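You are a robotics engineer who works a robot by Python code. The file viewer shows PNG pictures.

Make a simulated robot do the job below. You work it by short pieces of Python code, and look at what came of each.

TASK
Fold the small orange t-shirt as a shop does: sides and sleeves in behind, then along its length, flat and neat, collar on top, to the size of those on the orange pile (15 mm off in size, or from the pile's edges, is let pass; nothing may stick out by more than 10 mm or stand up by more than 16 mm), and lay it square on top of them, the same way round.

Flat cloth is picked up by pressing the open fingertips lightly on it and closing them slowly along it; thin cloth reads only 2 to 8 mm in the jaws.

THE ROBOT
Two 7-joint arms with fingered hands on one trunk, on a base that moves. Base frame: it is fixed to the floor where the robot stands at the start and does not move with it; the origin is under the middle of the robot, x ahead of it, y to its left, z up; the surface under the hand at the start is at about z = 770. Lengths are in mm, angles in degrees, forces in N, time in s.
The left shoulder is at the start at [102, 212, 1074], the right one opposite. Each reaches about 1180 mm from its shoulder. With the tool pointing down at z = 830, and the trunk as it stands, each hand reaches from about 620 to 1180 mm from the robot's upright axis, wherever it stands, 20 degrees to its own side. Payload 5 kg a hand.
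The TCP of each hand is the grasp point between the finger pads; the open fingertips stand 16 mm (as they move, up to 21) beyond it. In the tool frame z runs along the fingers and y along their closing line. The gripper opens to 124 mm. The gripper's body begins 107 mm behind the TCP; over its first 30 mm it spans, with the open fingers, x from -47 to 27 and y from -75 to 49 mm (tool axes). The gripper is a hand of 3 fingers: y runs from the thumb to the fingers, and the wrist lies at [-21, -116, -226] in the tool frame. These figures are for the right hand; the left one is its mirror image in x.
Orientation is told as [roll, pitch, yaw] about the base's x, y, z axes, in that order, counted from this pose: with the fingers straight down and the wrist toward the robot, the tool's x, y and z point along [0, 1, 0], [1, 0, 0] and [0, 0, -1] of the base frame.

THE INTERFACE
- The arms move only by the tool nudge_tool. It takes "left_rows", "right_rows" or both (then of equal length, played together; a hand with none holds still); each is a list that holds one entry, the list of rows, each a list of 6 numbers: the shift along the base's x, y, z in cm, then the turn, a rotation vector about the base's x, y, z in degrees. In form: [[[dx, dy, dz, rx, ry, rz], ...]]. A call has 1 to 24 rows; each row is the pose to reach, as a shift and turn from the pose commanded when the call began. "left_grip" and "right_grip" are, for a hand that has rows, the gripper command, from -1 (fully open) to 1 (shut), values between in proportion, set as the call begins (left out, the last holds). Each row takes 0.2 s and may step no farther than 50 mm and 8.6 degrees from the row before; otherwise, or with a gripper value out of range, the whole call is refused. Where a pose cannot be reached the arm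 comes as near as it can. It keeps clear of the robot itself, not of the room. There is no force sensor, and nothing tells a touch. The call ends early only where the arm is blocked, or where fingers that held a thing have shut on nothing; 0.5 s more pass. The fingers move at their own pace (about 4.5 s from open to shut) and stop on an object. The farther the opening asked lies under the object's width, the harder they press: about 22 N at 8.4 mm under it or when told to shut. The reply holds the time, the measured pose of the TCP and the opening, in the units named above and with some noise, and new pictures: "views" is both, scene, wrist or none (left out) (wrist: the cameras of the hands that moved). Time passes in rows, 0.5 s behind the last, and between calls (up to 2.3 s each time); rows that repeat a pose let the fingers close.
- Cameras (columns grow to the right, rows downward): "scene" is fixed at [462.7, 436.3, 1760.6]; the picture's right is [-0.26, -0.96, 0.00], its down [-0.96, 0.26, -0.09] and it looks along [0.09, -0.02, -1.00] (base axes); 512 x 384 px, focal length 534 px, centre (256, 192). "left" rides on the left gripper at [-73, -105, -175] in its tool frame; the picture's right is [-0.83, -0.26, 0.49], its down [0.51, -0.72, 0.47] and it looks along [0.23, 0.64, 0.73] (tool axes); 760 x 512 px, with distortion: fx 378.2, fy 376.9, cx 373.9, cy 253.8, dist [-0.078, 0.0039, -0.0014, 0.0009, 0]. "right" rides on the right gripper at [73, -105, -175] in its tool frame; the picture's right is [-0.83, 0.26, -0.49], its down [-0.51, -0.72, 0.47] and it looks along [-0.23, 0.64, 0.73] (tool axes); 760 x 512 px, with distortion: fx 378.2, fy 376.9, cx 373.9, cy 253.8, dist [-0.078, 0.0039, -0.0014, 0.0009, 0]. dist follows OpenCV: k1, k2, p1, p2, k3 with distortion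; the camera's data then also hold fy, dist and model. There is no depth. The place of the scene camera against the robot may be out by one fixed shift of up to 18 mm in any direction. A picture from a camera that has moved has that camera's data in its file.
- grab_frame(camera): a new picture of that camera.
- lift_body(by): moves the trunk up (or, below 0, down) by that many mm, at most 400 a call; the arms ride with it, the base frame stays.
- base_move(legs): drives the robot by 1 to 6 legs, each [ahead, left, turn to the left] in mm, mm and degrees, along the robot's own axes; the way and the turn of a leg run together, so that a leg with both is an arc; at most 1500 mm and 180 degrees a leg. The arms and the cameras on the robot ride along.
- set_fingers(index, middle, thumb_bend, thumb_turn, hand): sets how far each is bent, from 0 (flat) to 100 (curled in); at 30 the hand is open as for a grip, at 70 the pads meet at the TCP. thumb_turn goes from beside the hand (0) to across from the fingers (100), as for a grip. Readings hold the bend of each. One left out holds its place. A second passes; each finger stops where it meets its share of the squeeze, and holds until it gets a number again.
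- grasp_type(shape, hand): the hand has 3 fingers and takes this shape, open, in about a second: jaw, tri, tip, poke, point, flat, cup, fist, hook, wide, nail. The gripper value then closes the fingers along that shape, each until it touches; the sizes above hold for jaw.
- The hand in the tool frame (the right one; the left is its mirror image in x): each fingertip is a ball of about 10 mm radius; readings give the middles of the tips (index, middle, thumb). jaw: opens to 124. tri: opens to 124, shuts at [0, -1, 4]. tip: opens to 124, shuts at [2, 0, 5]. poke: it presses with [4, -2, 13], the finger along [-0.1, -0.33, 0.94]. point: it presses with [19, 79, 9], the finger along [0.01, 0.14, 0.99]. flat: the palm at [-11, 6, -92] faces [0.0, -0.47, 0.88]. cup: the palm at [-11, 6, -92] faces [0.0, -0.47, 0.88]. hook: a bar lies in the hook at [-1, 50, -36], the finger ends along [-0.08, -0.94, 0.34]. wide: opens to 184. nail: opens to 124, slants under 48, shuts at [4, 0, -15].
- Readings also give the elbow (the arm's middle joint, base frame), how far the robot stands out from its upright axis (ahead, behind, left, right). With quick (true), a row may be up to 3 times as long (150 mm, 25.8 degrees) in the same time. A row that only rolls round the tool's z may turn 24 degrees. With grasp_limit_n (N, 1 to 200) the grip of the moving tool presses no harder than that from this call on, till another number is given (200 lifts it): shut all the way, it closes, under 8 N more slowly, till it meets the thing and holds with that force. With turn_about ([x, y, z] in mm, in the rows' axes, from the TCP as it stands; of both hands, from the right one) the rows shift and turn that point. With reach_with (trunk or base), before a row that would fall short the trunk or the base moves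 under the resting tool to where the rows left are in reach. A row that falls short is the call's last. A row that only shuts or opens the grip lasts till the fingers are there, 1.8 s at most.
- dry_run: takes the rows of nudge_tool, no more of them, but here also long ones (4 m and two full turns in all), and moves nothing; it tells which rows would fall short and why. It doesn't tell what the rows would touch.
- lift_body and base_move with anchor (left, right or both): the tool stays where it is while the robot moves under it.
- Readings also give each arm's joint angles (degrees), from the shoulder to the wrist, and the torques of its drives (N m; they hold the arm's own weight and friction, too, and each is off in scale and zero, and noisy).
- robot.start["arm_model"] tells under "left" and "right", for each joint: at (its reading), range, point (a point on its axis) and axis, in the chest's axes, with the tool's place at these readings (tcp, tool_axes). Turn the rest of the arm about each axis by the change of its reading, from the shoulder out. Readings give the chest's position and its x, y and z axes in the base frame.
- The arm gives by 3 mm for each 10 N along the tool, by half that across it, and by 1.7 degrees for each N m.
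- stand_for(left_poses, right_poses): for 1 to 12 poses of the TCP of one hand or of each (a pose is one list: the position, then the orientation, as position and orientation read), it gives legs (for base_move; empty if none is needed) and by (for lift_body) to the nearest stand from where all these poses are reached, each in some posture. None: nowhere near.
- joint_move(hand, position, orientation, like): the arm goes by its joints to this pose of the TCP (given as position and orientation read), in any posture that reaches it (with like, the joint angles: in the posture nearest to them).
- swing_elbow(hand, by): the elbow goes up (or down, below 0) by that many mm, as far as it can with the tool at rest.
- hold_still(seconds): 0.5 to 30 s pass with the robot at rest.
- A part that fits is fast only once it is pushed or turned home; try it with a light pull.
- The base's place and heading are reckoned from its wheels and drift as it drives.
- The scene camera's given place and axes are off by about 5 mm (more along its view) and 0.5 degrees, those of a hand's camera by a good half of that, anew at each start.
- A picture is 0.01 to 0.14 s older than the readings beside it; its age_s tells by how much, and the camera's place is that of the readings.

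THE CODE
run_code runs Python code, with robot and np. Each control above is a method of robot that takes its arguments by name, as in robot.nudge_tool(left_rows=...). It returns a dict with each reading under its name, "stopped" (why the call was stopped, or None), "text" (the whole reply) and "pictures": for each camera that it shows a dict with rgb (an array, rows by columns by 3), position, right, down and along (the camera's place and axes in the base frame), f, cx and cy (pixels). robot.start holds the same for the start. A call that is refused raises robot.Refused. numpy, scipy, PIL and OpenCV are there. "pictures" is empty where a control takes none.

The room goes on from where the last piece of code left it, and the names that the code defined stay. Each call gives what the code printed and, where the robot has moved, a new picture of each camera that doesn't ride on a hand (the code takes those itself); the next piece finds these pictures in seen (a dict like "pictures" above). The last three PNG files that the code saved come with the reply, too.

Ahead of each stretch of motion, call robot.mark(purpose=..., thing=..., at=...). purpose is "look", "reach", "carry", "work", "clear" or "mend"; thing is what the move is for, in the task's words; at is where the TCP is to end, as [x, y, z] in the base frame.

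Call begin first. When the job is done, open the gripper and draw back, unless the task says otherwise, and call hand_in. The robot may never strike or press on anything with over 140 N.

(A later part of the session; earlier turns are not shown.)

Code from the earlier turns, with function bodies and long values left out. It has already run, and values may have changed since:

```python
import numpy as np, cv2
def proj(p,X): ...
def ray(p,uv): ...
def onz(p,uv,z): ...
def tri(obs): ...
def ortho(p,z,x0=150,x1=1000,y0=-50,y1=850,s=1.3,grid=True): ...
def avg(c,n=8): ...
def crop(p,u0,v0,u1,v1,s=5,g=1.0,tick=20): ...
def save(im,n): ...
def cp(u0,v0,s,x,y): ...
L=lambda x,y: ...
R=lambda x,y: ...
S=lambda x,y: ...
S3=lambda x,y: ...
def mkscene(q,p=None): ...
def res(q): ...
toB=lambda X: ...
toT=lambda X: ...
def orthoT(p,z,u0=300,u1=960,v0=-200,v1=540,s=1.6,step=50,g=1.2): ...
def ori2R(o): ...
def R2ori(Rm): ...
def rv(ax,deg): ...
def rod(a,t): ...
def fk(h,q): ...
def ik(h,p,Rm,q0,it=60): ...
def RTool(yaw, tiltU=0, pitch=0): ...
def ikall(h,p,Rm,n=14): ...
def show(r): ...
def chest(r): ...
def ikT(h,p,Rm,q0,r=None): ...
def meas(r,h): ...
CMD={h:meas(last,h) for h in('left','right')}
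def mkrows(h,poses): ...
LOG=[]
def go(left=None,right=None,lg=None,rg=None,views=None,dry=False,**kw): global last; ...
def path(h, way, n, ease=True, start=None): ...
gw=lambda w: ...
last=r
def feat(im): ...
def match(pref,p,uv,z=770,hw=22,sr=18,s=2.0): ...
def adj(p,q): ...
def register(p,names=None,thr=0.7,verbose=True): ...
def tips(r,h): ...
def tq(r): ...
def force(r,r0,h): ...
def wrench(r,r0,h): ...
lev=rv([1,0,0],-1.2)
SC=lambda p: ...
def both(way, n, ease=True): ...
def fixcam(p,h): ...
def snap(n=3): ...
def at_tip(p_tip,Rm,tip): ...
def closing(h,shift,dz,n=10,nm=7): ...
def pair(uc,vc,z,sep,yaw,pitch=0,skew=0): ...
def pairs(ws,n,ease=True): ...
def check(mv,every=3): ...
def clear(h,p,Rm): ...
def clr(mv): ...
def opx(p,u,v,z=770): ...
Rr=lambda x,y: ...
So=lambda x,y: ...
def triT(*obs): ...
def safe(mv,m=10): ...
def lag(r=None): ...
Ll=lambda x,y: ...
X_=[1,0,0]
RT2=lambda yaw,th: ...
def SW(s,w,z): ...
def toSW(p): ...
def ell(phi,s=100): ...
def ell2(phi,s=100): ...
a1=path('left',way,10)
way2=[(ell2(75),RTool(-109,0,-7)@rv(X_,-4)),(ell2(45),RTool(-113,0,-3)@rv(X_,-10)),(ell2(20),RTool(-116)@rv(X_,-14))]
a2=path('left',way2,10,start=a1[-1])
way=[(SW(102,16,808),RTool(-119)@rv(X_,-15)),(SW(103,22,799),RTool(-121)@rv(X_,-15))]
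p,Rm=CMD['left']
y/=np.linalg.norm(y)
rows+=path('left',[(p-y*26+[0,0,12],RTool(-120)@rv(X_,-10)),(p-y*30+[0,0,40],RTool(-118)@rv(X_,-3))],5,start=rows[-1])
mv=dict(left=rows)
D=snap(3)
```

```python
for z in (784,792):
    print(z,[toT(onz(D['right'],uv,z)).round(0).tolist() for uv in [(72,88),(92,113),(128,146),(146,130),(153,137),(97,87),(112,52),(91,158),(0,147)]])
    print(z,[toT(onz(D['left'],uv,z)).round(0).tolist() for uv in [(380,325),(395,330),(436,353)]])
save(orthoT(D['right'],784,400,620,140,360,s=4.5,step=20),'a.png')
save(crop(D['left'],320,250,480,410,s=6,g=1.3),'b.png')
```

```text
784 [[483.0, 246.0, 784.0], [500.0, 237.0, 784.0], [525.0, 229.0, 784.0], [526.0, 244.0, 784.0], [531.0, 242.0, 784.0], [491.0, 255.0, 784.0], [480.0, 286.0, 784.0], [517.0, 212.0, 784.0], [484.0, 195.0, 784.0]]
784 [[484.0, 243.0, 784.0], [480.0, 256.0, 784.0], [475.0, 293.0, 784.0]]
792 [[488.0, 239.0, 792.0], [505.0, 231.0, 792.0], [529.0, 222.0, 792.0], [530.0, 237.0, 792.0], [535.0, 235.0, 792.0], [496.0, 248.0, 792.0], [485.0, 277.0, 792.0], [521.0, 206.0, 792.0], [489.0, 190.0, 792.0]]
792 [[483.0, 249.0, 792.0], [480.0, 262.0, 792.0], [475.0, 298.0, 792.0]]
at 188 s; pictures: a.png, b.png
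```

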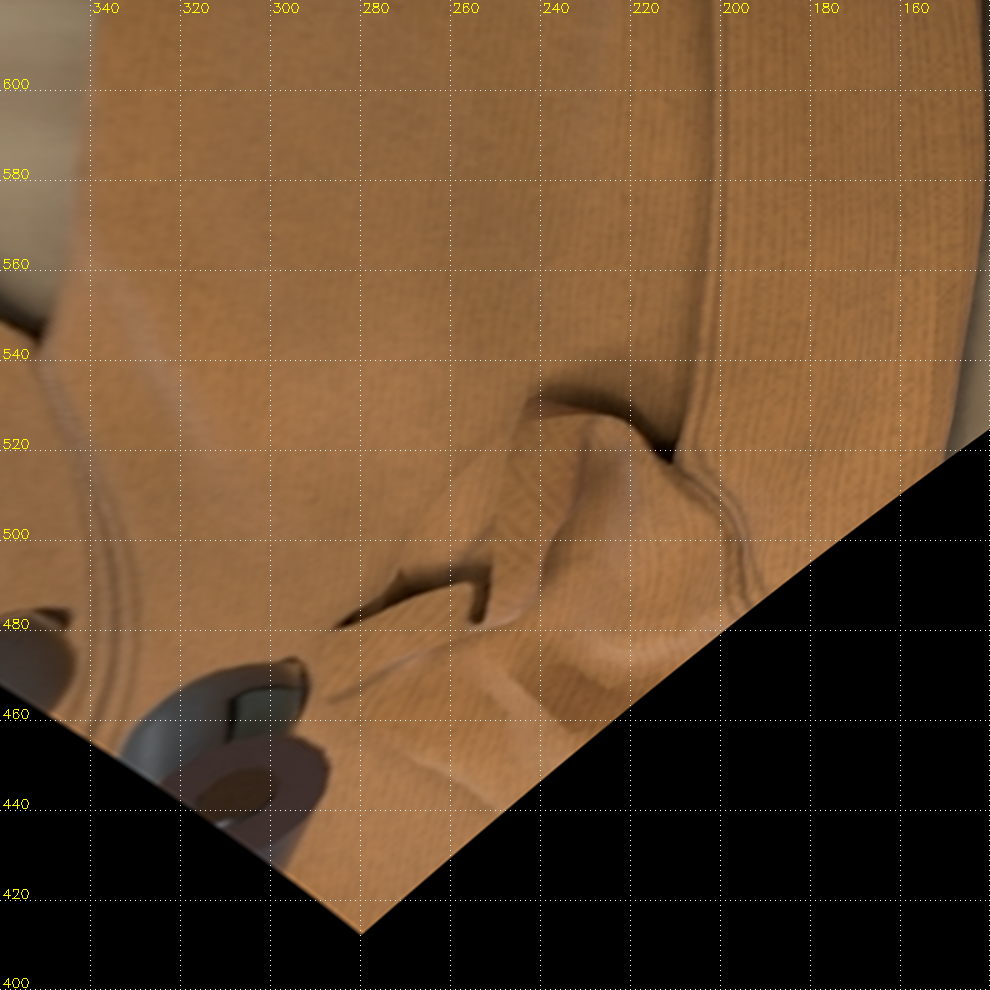

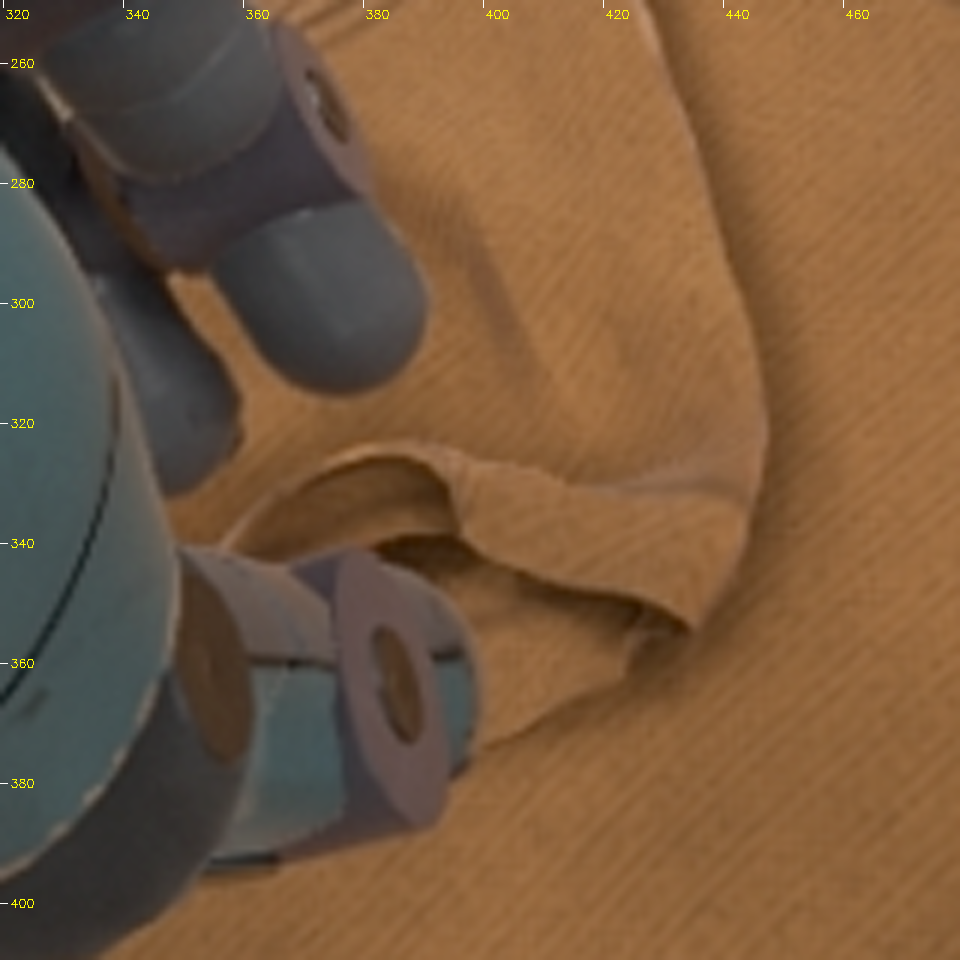

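```python
for r_ in LOG[-26:-8]:
    s=f"t{r_['time']:.0f} "
    for h in('left','right'):
        p,Rm=meas(r_,h); s+=f"| {h[0]} {p.round(0)} ori {np.round(r_[h+'_orientation'],0)} w{r_[h+'_width']:.0f} "
    print(s)
save(orthoT(D['scene'],773,330,800,280,520,s=2.4,step=20),'a.png')
save(orthoT(D['right'],774,330,800,280,520,s=2.4,step=20),'b.png')
```

```text
t112 | l [505. 256. 784.] ori [  0.  -1. -73.] w112 | r [754. 200. 851.] ori [ -0.  -1. 104.] w95 
t117 | l [505. 256. 784.] ori [  0.  -1. -73.] w112 | r [655. 176. 784.] ori [ -0.  -1. 104.] w70 
t119 | l [505. 256. 784.] ori [  0.  -1. -73.] w112 | r [654. 152. 784.] ori [ -0.  -1. 104.] w114 
t123 | l [528. 266. 828.] ori [  0.  -1. -55.] w43 | r [655. 152. 810.] ori [ -0.  -1. 104.] w82 
t127 | l [682. 317. 787.] ori [ 0. -1. -0.] w37 | r [706. 134. 791.] ori [ -0. -14. 104.] w38 
t130 | l [687. 330. 787.] ori [ 0. -1. -0.] w38 | r [716.  94. 792.] ori [ -0. -14. 104.] w38 
t134 | l [459.  39. 842.] ori [ -0.  -1. -46.] w38 | r [691.  75. 809.] ori [  0.  -1. 104.] w38 
t135 | l [454.  28. 786.] ori [  0.  -1. -46.] w38 | r [686.  71. 784.] ori [ -0.  -1. 104.] w39 
t138 | l [447.  39. 786.] ori [  0.  -1. -46.] w0 | r [685.  82. 785.] ori [ -0.  -1. 104.] w0 
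t141 | l [451. 188. 809.] ori [ -0. -32. -96.] w0 | r [684. 145. 803.] ori [ -0.  38. 104.] w0 
t143 | l [446. 170. 805.] ori [ -0. -32. -96.] w0 | r [686. 164. 801.] ori [ -0.  38. 104.] w0 
t145 | l [446. 211. 876.] ori [  0.  -8. -75.] w40 | r [687. 164. 800.] ori [ -0.  38. 104.] w0 
t148 | l [449. 155. 807.] ori [  0.  15. -89.] w40 | r [687. 164. 801.] ori [ -0.  38. 104.] w0 
t150 | l [457. 190. 833.] ori [  0.  -2. -92.] w0 | r [687. 164. 800.] ori [ -0.  38. 104.] w0 
t152 | l [464. 224. 802.] ori [   0.  -36. -101.] w0 | r [687. 164. 801.] ori [ -0.  38. 104.] w0 
t157 | l [462. 198. 804.] ori [  0. -34. -96.] w0 | r [688. 155. 801.] ori [ -0.  40. 104.] w0 
t160 | l [474. 175. 851.] ori [  0.  10. -83.] w38 | r [689. 134. 850.] ori [ -0. -10. 104.] w39 
t164 | l [470. 339. 865.] ori [  0.  -0. -91.] w38 | r [695. 239. 866.] ori [  0.  -8. 104.] w39
at 188 s; pictures: a.png, b.png
```

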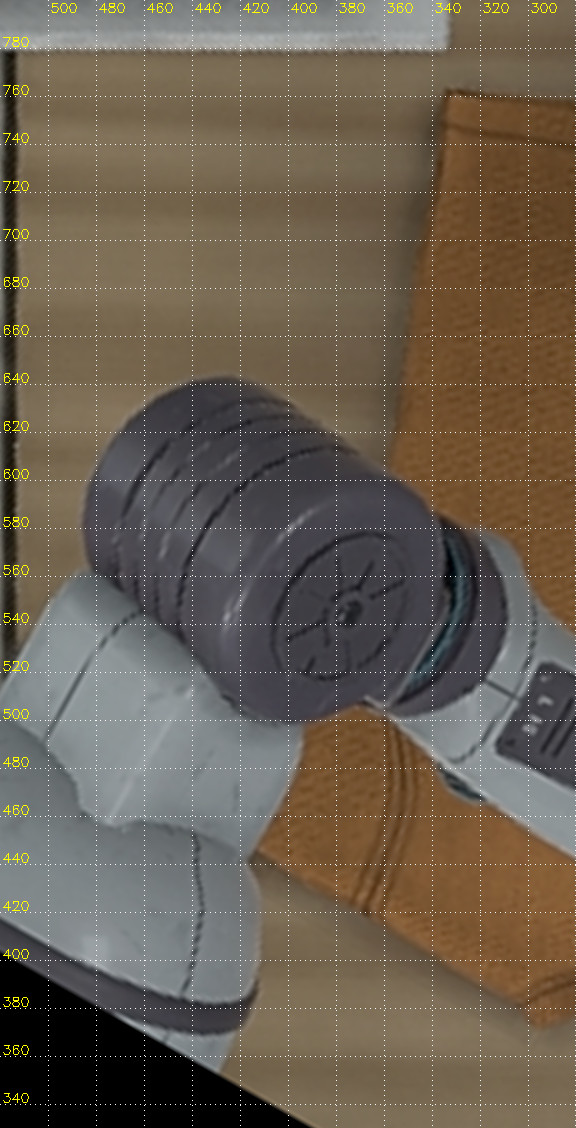

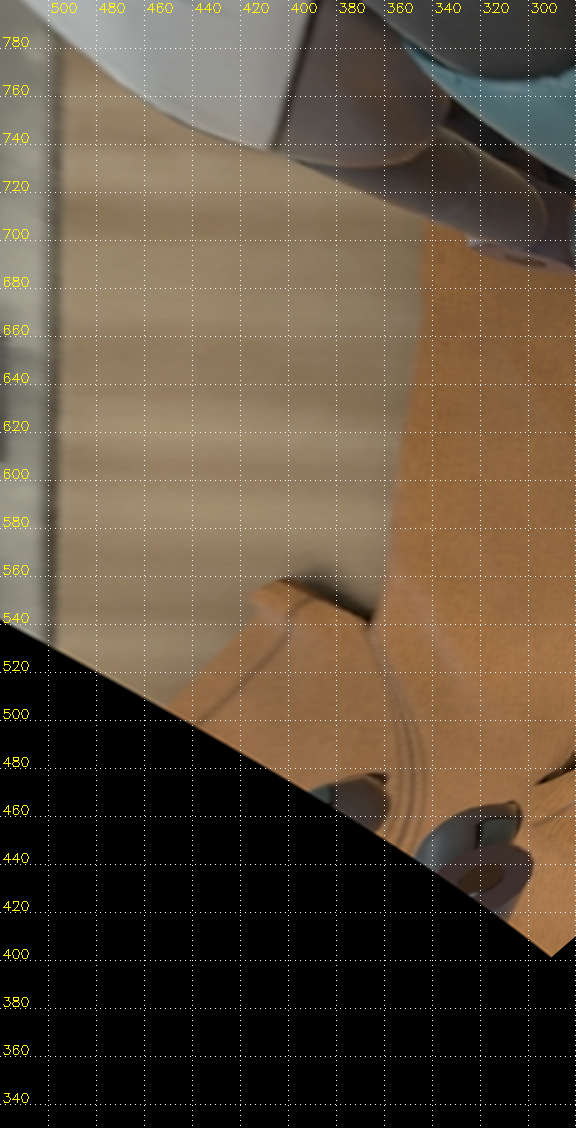

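```python
RL=RTool(-88)@lev; RR=RTool(81)@lev
pL=np.array([491,444,812.]); pR=SW(335,128,812)
pr0=CMD['right'][0]
mv=dict(left=path('left',[(np.array([490,380,838.]),RTool(-98)@lev),(pL,RL)],10),
        right=path('right',[(pr0+[0,3,20],RTool(85)),(SW(330,50,825),RTool(83)@lev),(pR,RR)],10))
safe(mv)
robot.mark(purpose='reach',thing='left sleeve and side of the small orange t-shirt',at=list(map(float,toB(pL-[0,0,30]))))
r=go(**mv,lg=gw(30)); lag()
D=snap(3)
save(D['left']['rgb'],'b.png'); save(D['right']['rgb'],'c.png')
save(orthoT(D['scene'],775,310,860,-40,520,s=2.0),'a.png')
```

```text
left {'shelf': 84, 'wall': 310, 'table': 81}
right {'shelf': 50, 'wall': 152, 'table': 65}
left 0/29 0/33 0/36 0/36 [ 80.  55. -58.  87. 107. -79. -78.] [  73.  644. 1058.]
right 0/47 0/41 0/33 0/32 [ 93.   9. -65.  57.  77. -59. -32.] [ 435. -136. 1036.]
left T [491.1 444.4 811.8] ori [-0.1, -1.3, -73.5] w 28.6 q [ 82.  56. -61.  87. 108. -78. -78.] elb [  74.  646. 1068.]
right T [717.5 323.7 813.4] ori [0.2, -1.1, 95.4] w 36.9 q [ 94.   9. -68.  57.  80. -57. -32.] elb [ 439. -140. 1047.]
t 190.8 stopped None
 lag left [ 0.1  0.4 -0.2]
 lag right [-1.4 -0.4  1.4]
at 191 s; pictures: scene, b.png, c.png, a.png
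```

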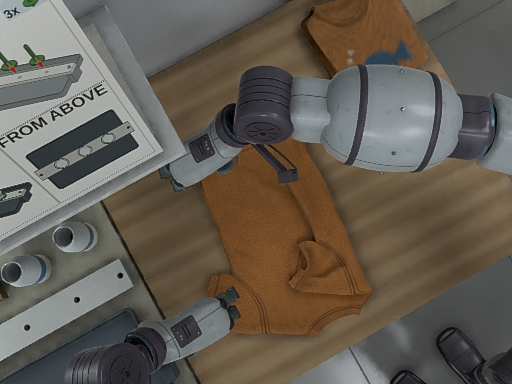

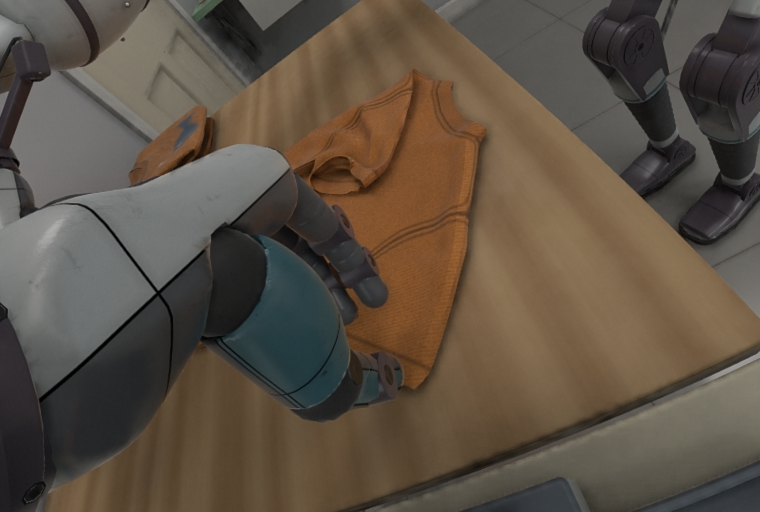

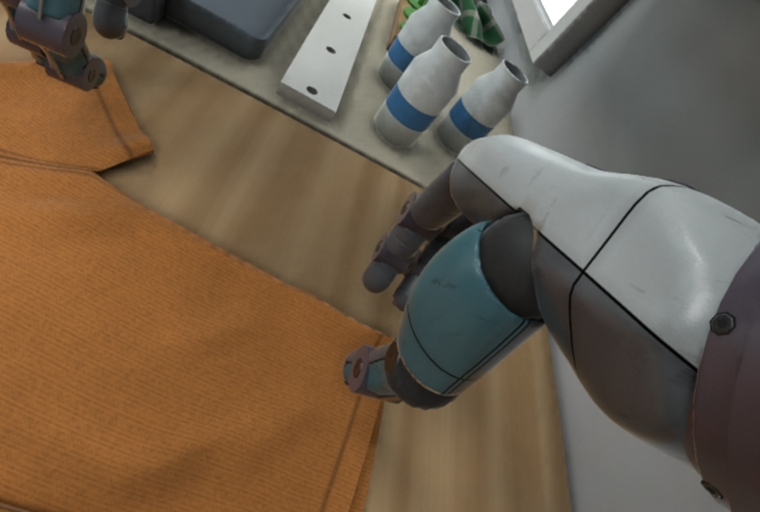

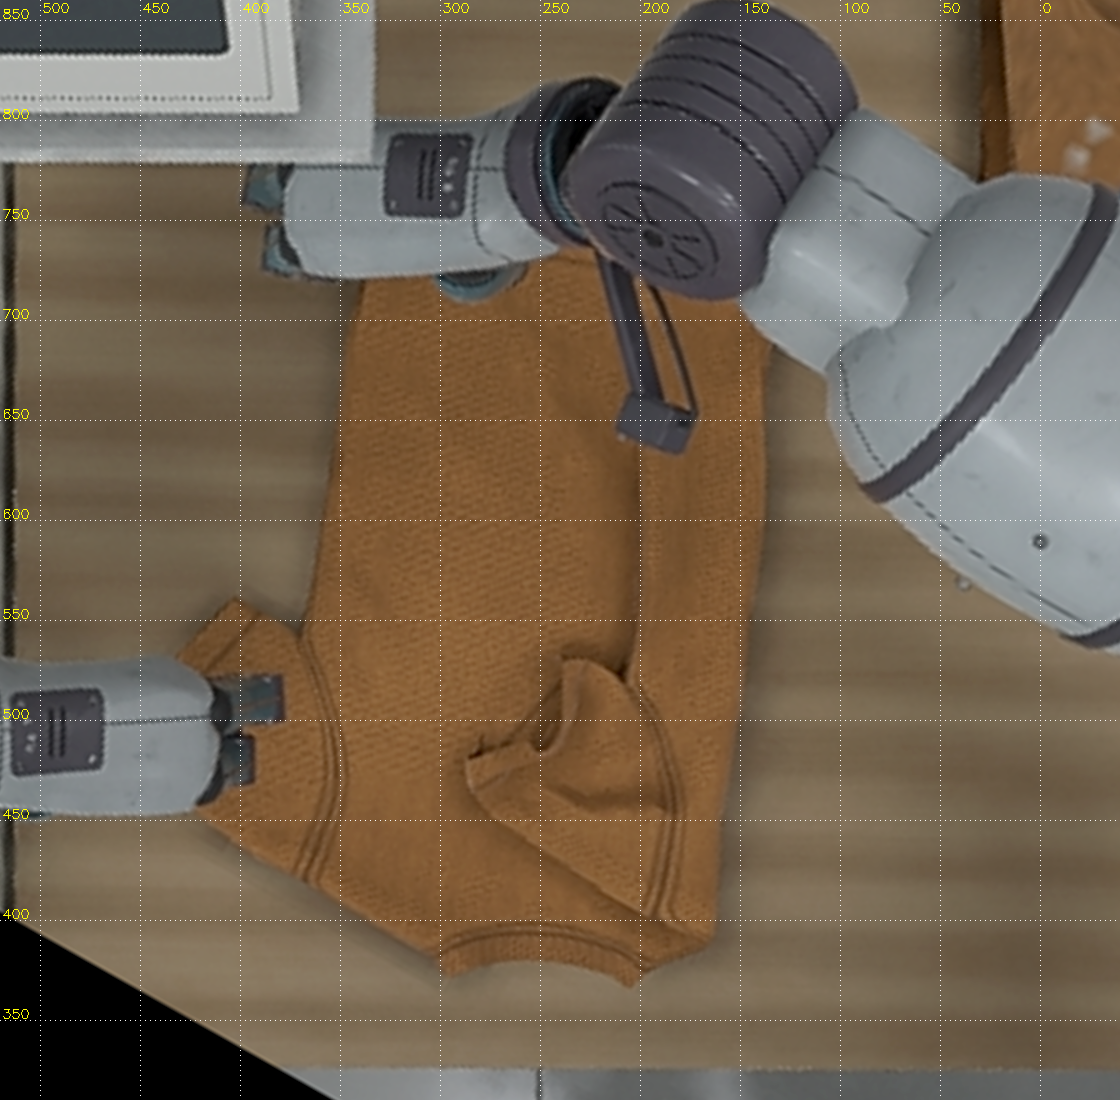

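```python
save(orthoT(D['left'],775,340,600,140,500,s=3,step=20),'a.png')
save(orthoT(D['right'],775,480,800,180,480,s=3,step=20),'b.png')
save(crop(D['left'],280,50,500,230,s=5,g=1.3),'c.png')
print(toT(onz(D['left'],(416,389),775)))
for h in('left','right'):
    p,Rm=meas(last,h); print(h,[(p+Rm@np.array(t)).round(1) for t in last[h+'_fingertips']])
```

```text
[487.2 472.6 775. ]
left [array([483.4, 420.6, 807.4]), array([506.7, 419.7, 808. ]), array([490.9, 470.7, 807.9])]
right [array([714.3, 353.1, 808.6]), array([738.4, 349.3, 810. ]), array([712.4, 294.7, 809. ])]
at 191 s; pictures: a.png, b.png, c.png
```

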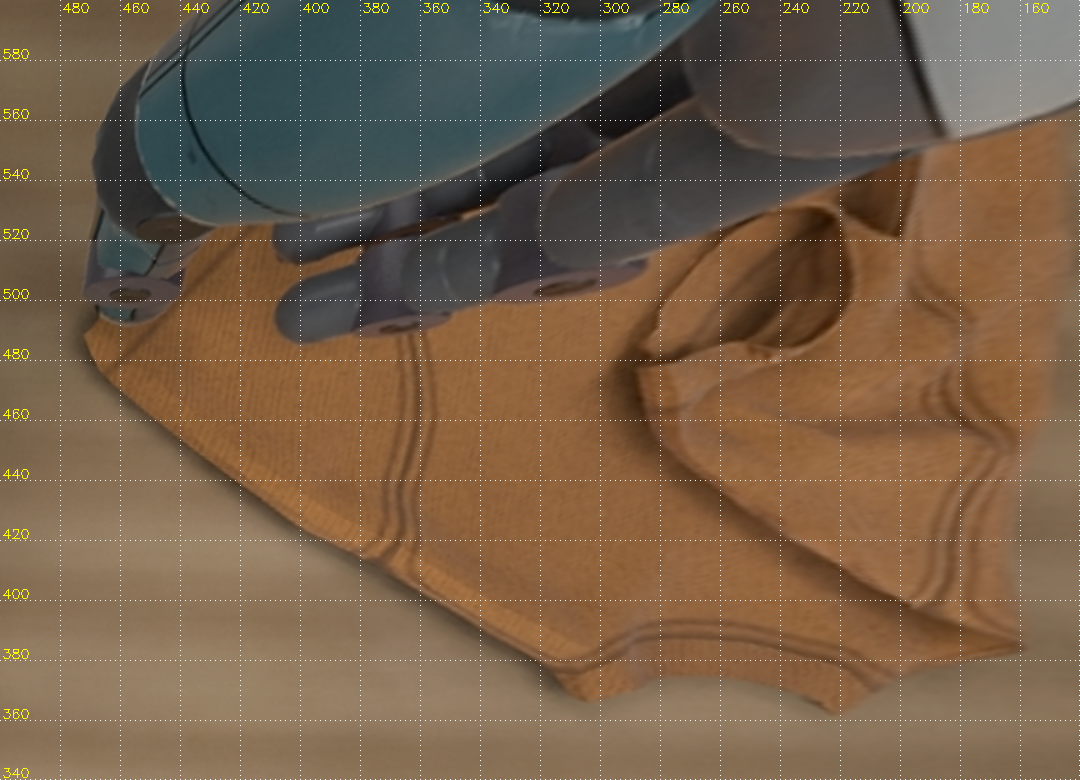

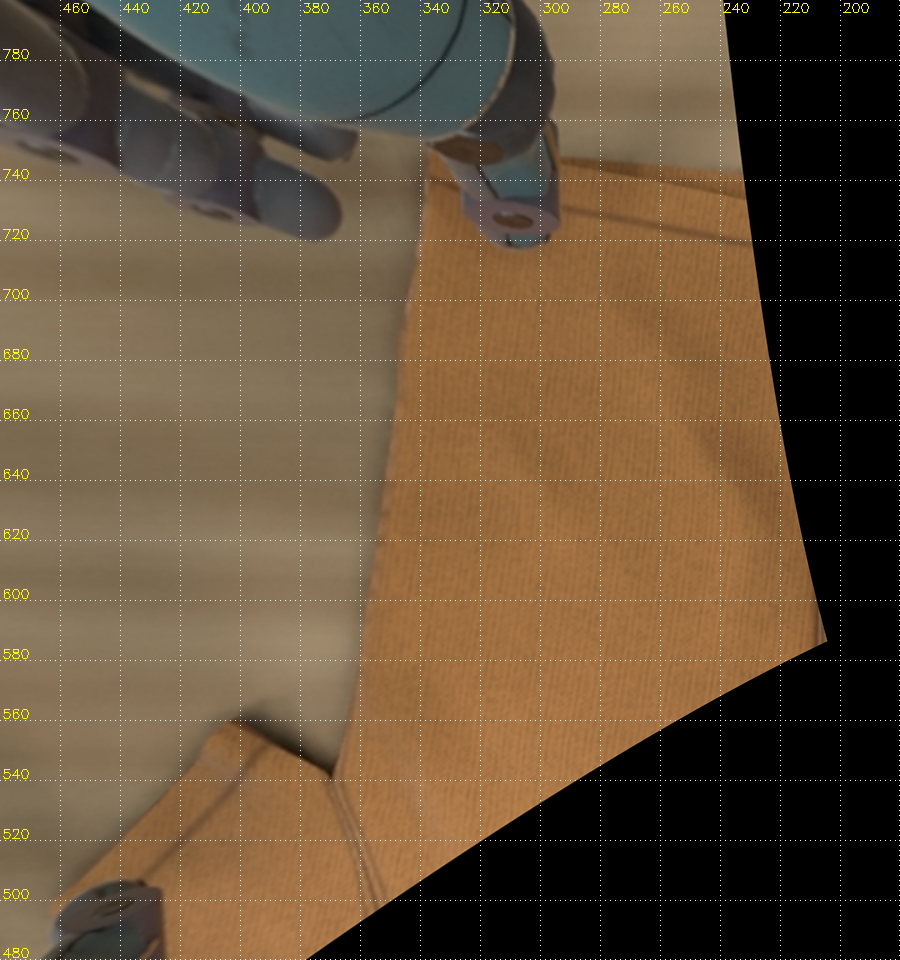

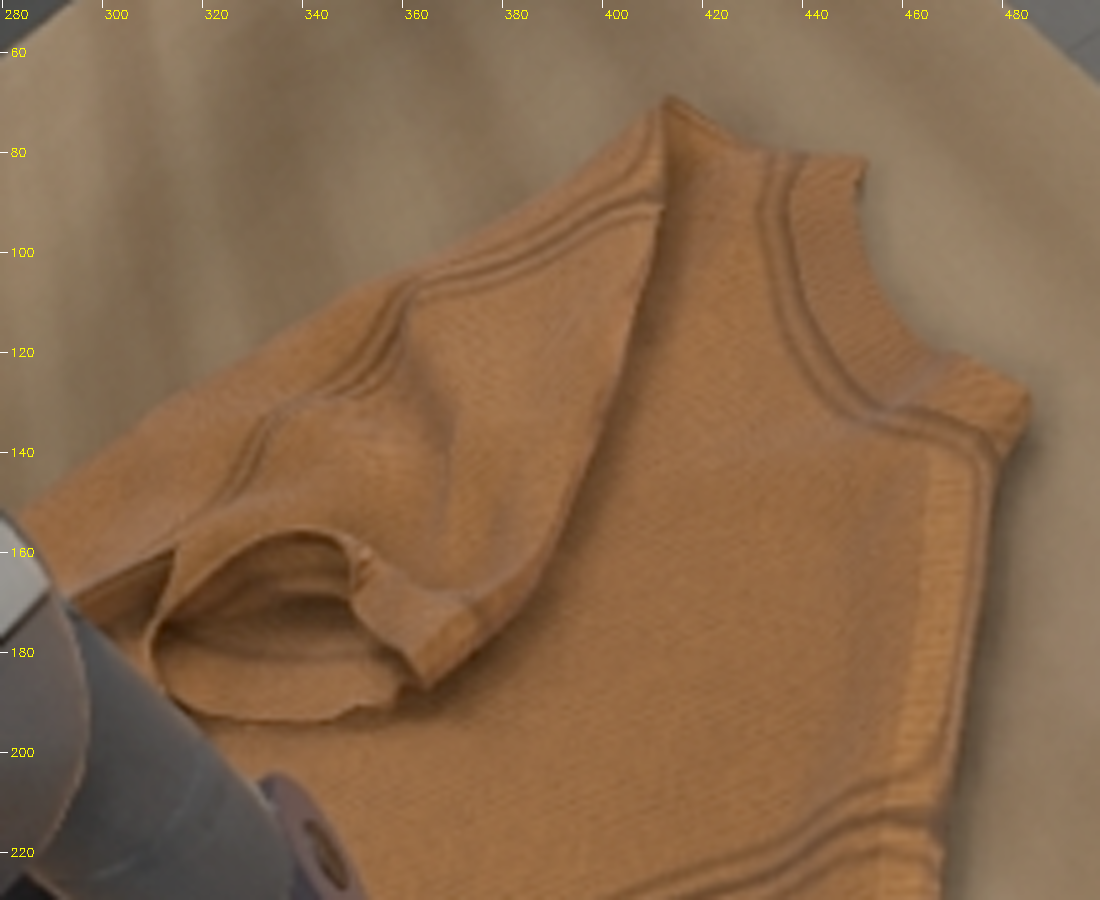

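```python
pL=np.array([487.5,450,781.]); pR=SW(335,128,780)
mv=dict(left=path('left',[(pL+[0,0,10],RL),(pL,RL)],5),right=path('right',[(pR,RR)],5))
safe(mv)
r=go(**mv); lag()
D=snap(2)
save(crop(D['left'],300,240,480,420,s=5,g=1.3),'b.png'); save(crop(D['right'],290,230,470,420,s=5,g=1.3),'c.png')
```

```text
left {'shelf': 141, 'wall': 366, 'table': 50}
right {'shelf': 55, 'wall': 152, 'table': 49}
left 0/36 0/37 [ 77.  54. -57.  86. 105. -78. -80.] [  68.  638. 1044.]
right 0/32 0/31 [ 91.   8. -64.  54.  77. -57. -35.] [ 427. -129. 1023.]
left T [487.6 449.4 786.4] ori [0.0, -1.1, -73.5] w 29.4 q [ 80.  55. -61.  86. 107. -76. -80.] elb [  71.  644. 1058.]
right T [717.  324.1 784.1] ori [0.1, -1.0, 95.4] w 37.2 q [ 93.   8. -69.  54.  80. -55. -34.] elb [ 433. -133. 1038.]
t 192.4 stopped None
 lag left [ 0.1 -0.6  5.4]
 lag right [-1.9  0.1  4.1]
at 192 s; pictures: scene, b.png, c.png
```

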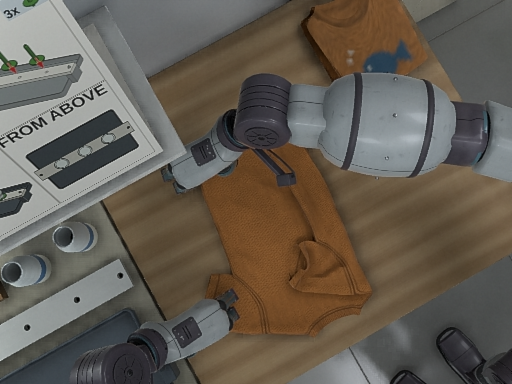

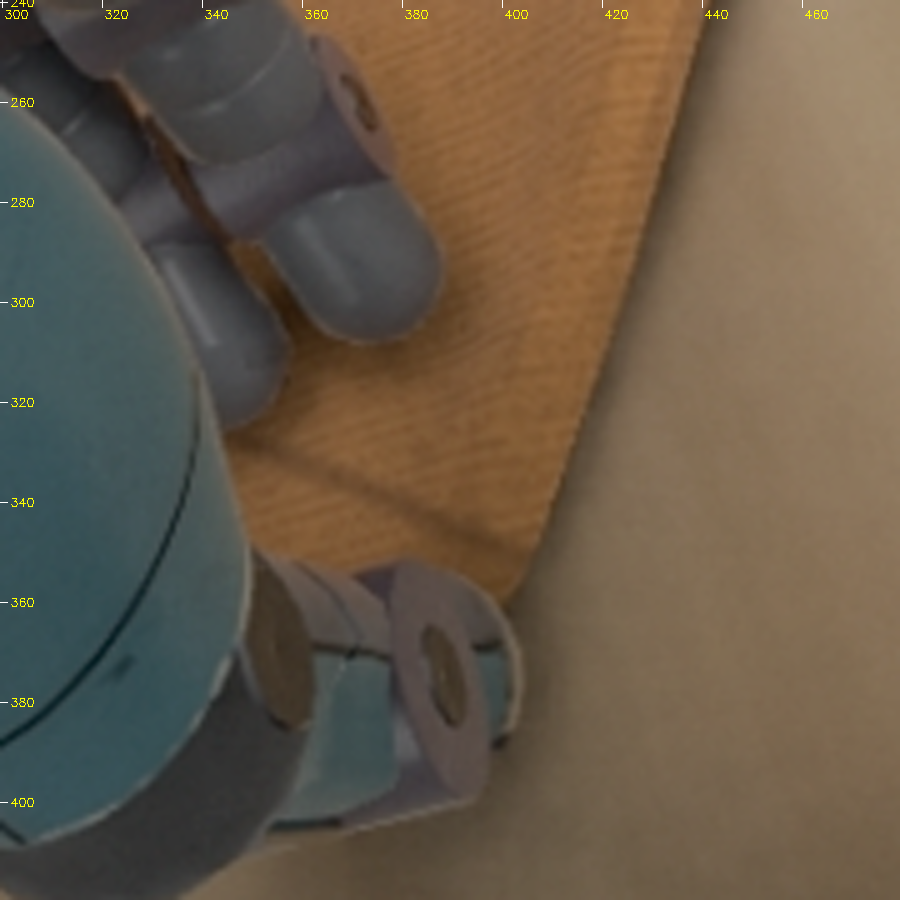

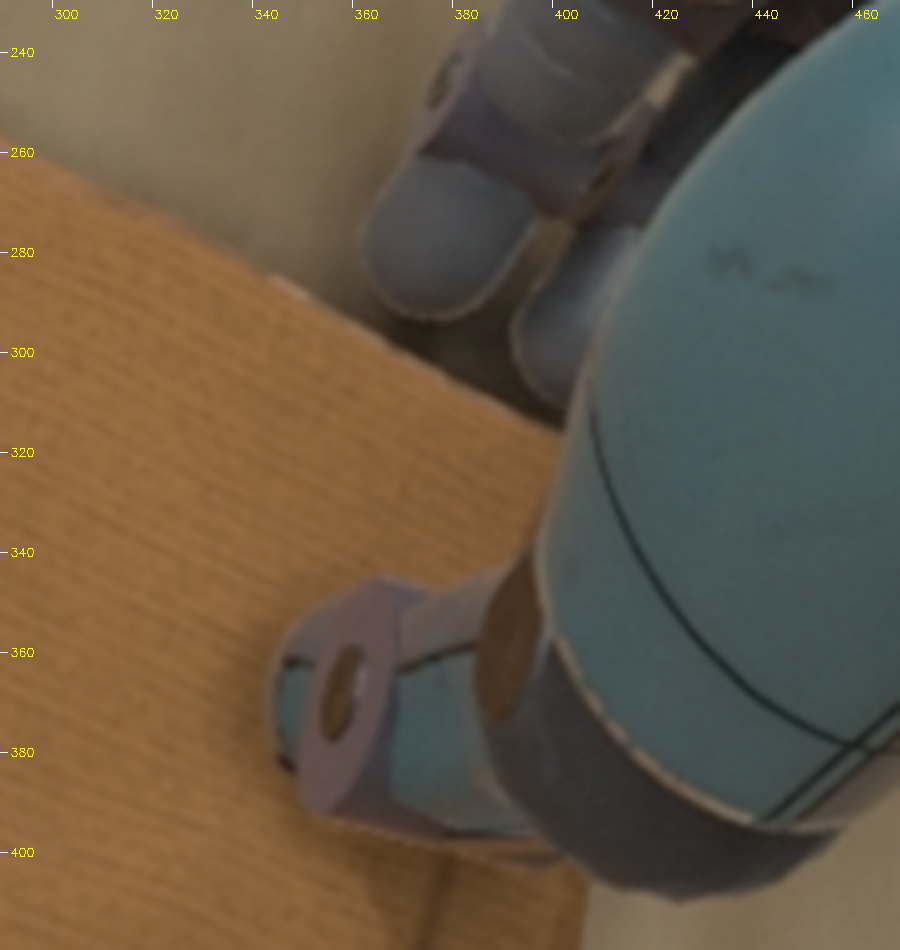

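```python
mv=dict(left=closing('left',14,1.5,n=10,nm=6),right=closing('right',-18,0.5,n=10,nm=7))
robot.mark(purpose='work',thing='left sleeve and side of the small orange t-shirt',at=list(map(float,toB(mv['left'][-1][0]))))
r=go(**mv,lg=1,rg=1); lag()
D=snap(2)
save(crop(D['left'],300,240,480,420,s=5,g=1.3),'b.png'); save(D['right']['rgb'],'c.png')
```

```text
left T [487.1 436.4 786.9] ori [0.0, -1.1, -73.4] w 0.0 q [ 81.  55. -62.  87. 107. -75. -79.] elb [  73.  643. 1060.]
right T [714.2 306.2 784.3] ori [0.1, -1.2, 95.4] w 0.0 q [ 92.  11. -69.  58.  80. -56. -33.] elb [ 434. -155. 1032.]
t 194.9 stopped None
 lag left [-0.9  0.4  4.4]
 lag right [-1.9 -0.   3.8]
at 195 s; pictures: scene, b.png, c.png
```

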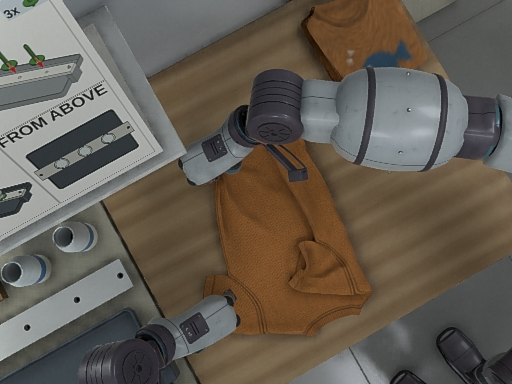

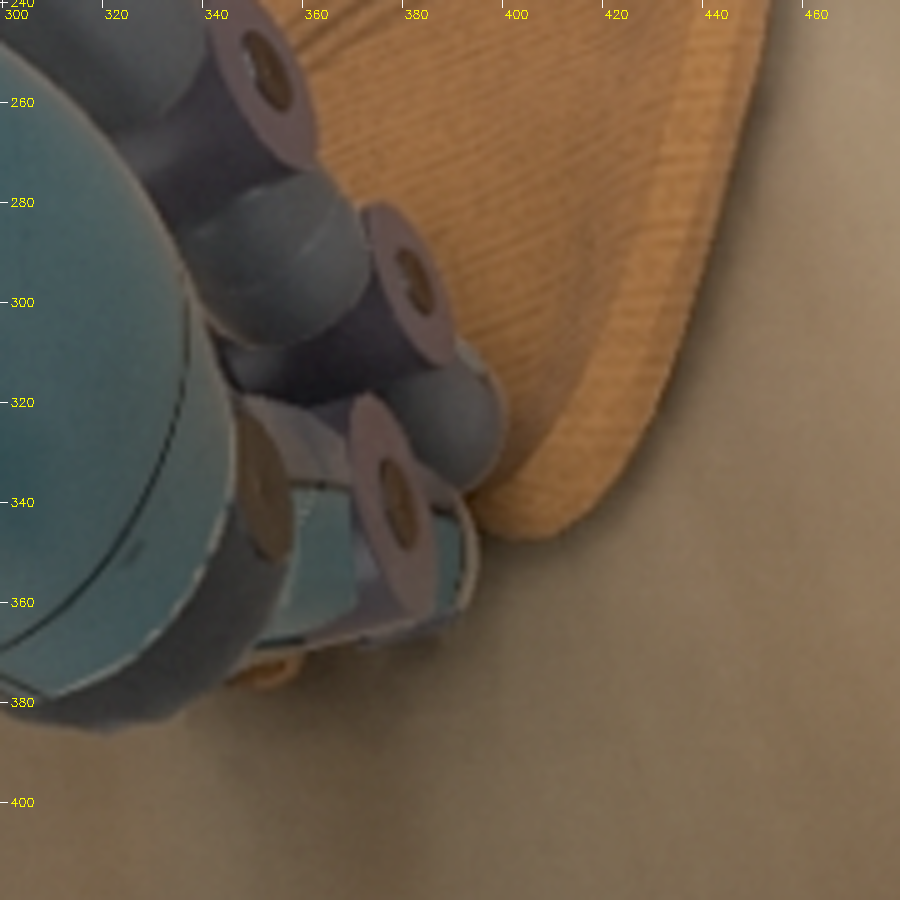

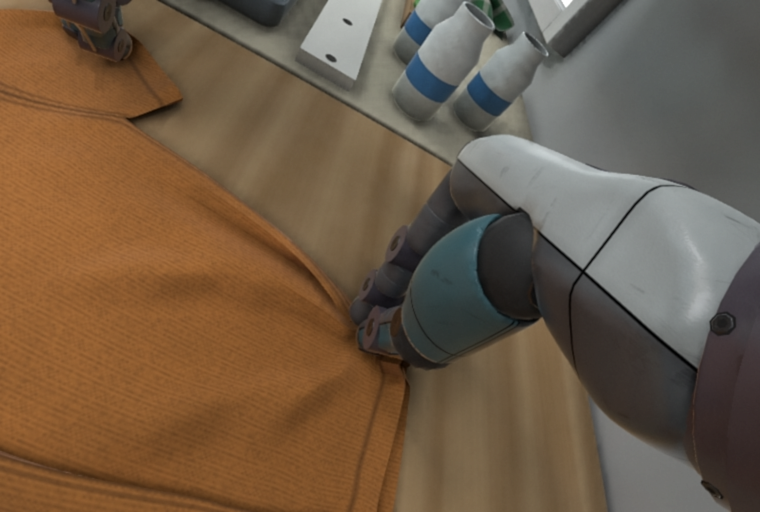

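```python
sL,wL=toSW(CMD['left'][0]); sR,wR=toSW(CMD['right'][0]); print(sL,wL,sR,wR)
def arcL(phi):
    f=np.radians(phi); c=np.cos(f); t=phi/180
    w=90+(wL-90)*c*(1-0.10*np.sin(f)) if c>0 else 90+88*c
    return SW(sL,w,787+14*t+86*np.sin(f)),RTool(-88-20*t)@rv(X_,-1.2+20*t)
def arcR(phi):
    f=np.radians(phi); c=np.cos(f); t=phi/180
    w=85+(wR-85)*c if c>0 else 85+23*c
    return SW(sR,w,784+13*t+17*np.sin(f)),RTool(81)@rv(X_,-1.2-29*t)
x=np.arange(1,17)/16; x=0.5*x+0.25*(1-np.cos(np.pi*x))
mv=dict(left=[arcL(150*k) for k in x],right=[arcR(150*k) for k in x]); safe(mv)
robot.mark(purpose='work',thing='left sleeve and side of the small orange t-shirt',at=list(map(float,toB(arcL(180)[0]))))
r=go(**mv); lag()
D=snap(3)
save(D['left']['rgb'],'b.png'); save(D['right']['rgb'],'c.png')
save(orthoT(D['scene'],777,310,860,-40,520,s=2.0),'a.png')
```

```text
89.4 202.5 335.0 110.0
left {'shelf': 139, 'wall': 365, 'table': 65}
right {'shelf': 81, 'wall': 156, 'table': 49}
left 0/37 0/36 0/37 0/37 0/37 [ 97.  45. -81. 107.  93. -77. -58.] [ 176.  604. 1108.]
right 0/33 0/36 0/39 0/40 0/40 [ 74.  17. -43.  71.  84. -51. -51.] [ 364. -228.  923.]
left T [458.6 249.3 842. ] ori [0.0, 15.2, -90.0] w 0.0 q [ 90.  44. -70. 107.  89. -83. -58.] elb [ 167.  595. 1064.]
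right T [708.3 261.1 804.6] ori [0.1, -25.2, 95.6] w 0.0 q [ 80.  22. -56.  71.  94. -43. -50.] elb [ 390. -258.  960.]
t 198.6 stopped None
 lag left [ 0.2 -0.3  0.3]
 lag right [-0.7 -0.8  1.3]
at 199 s; pictures: scene, b.png, c.png, a.png
```

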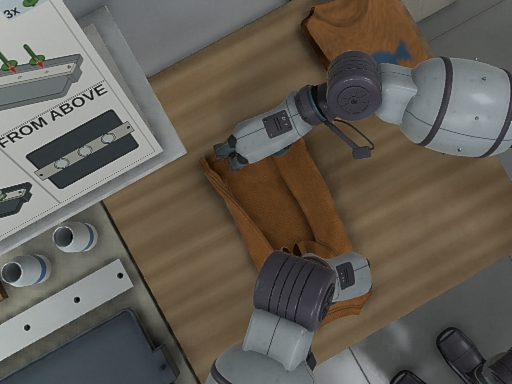

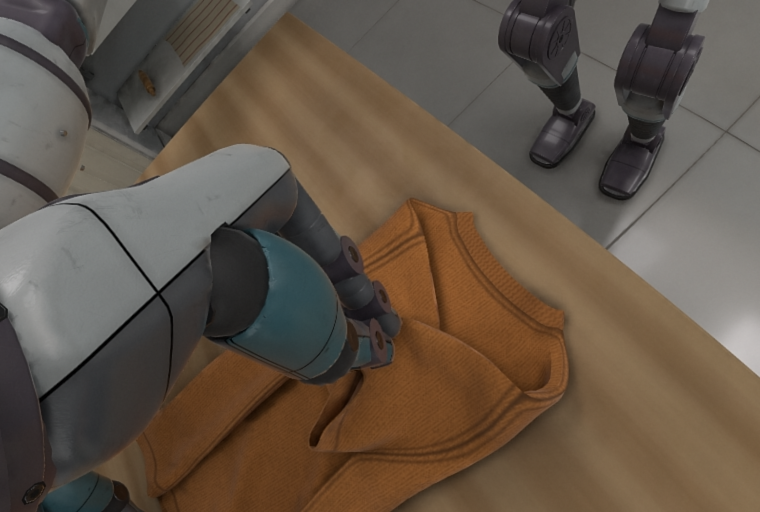

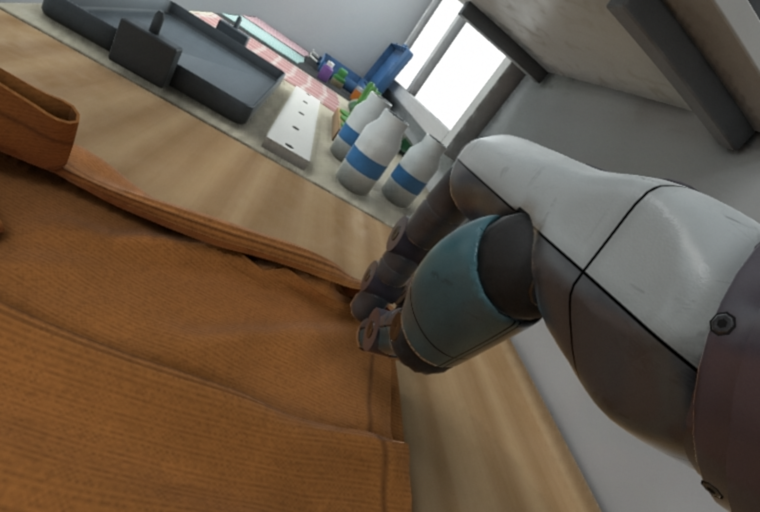

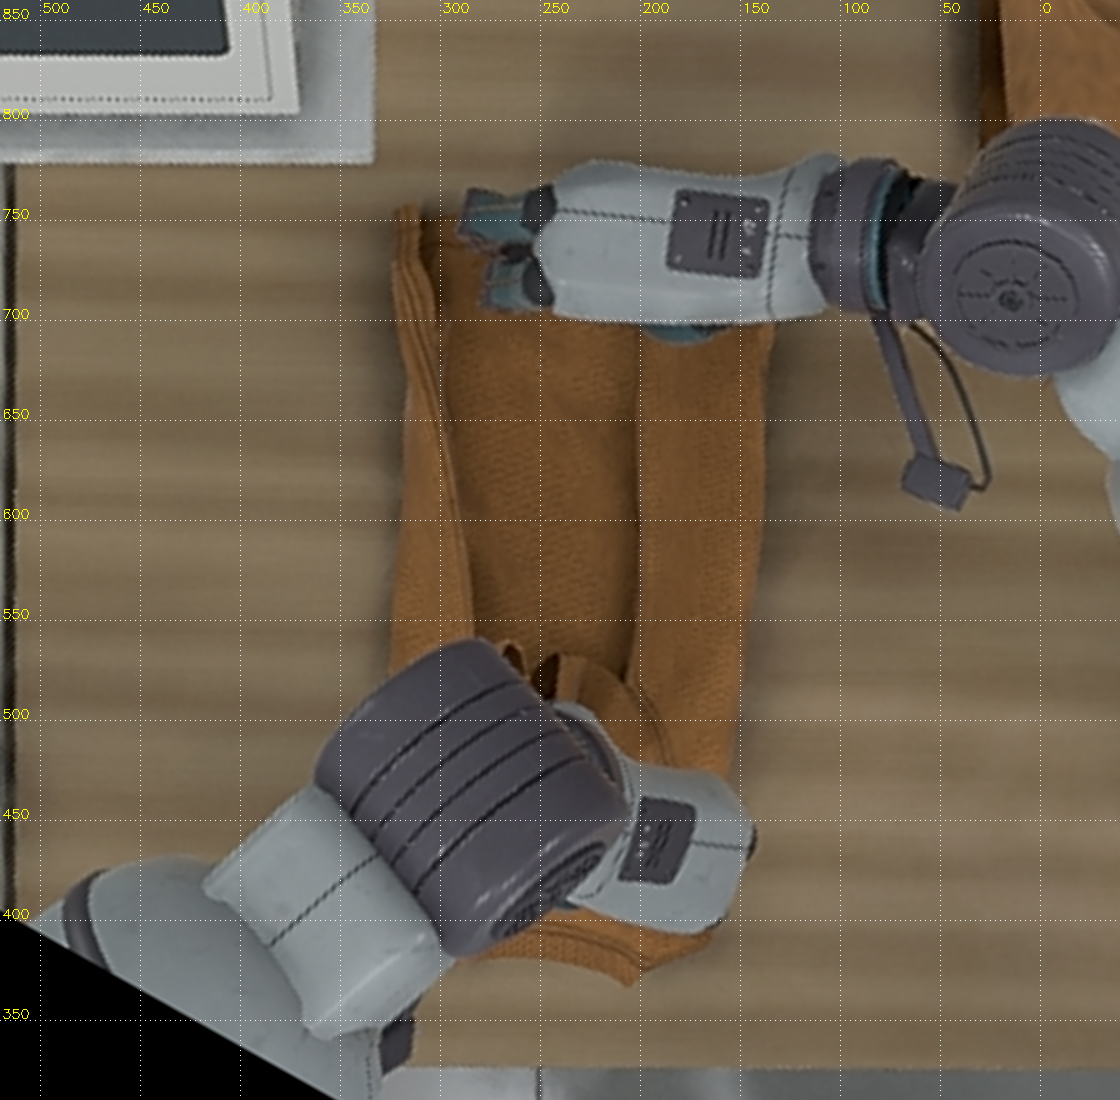

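```python
save(crop(D['right'],200,200,460,400,s=4.2,g=1.5),'a.png')
save(orthoT(D['left'],780,340,800,100,400,s=2.4,step=20),'b.png')
save(orthoT(D['scene'],780,500,800,100,400,s=3.6,step=20),'c.png')
```

```text
at 199 s; pictures: a.png, b.png, c.png
```

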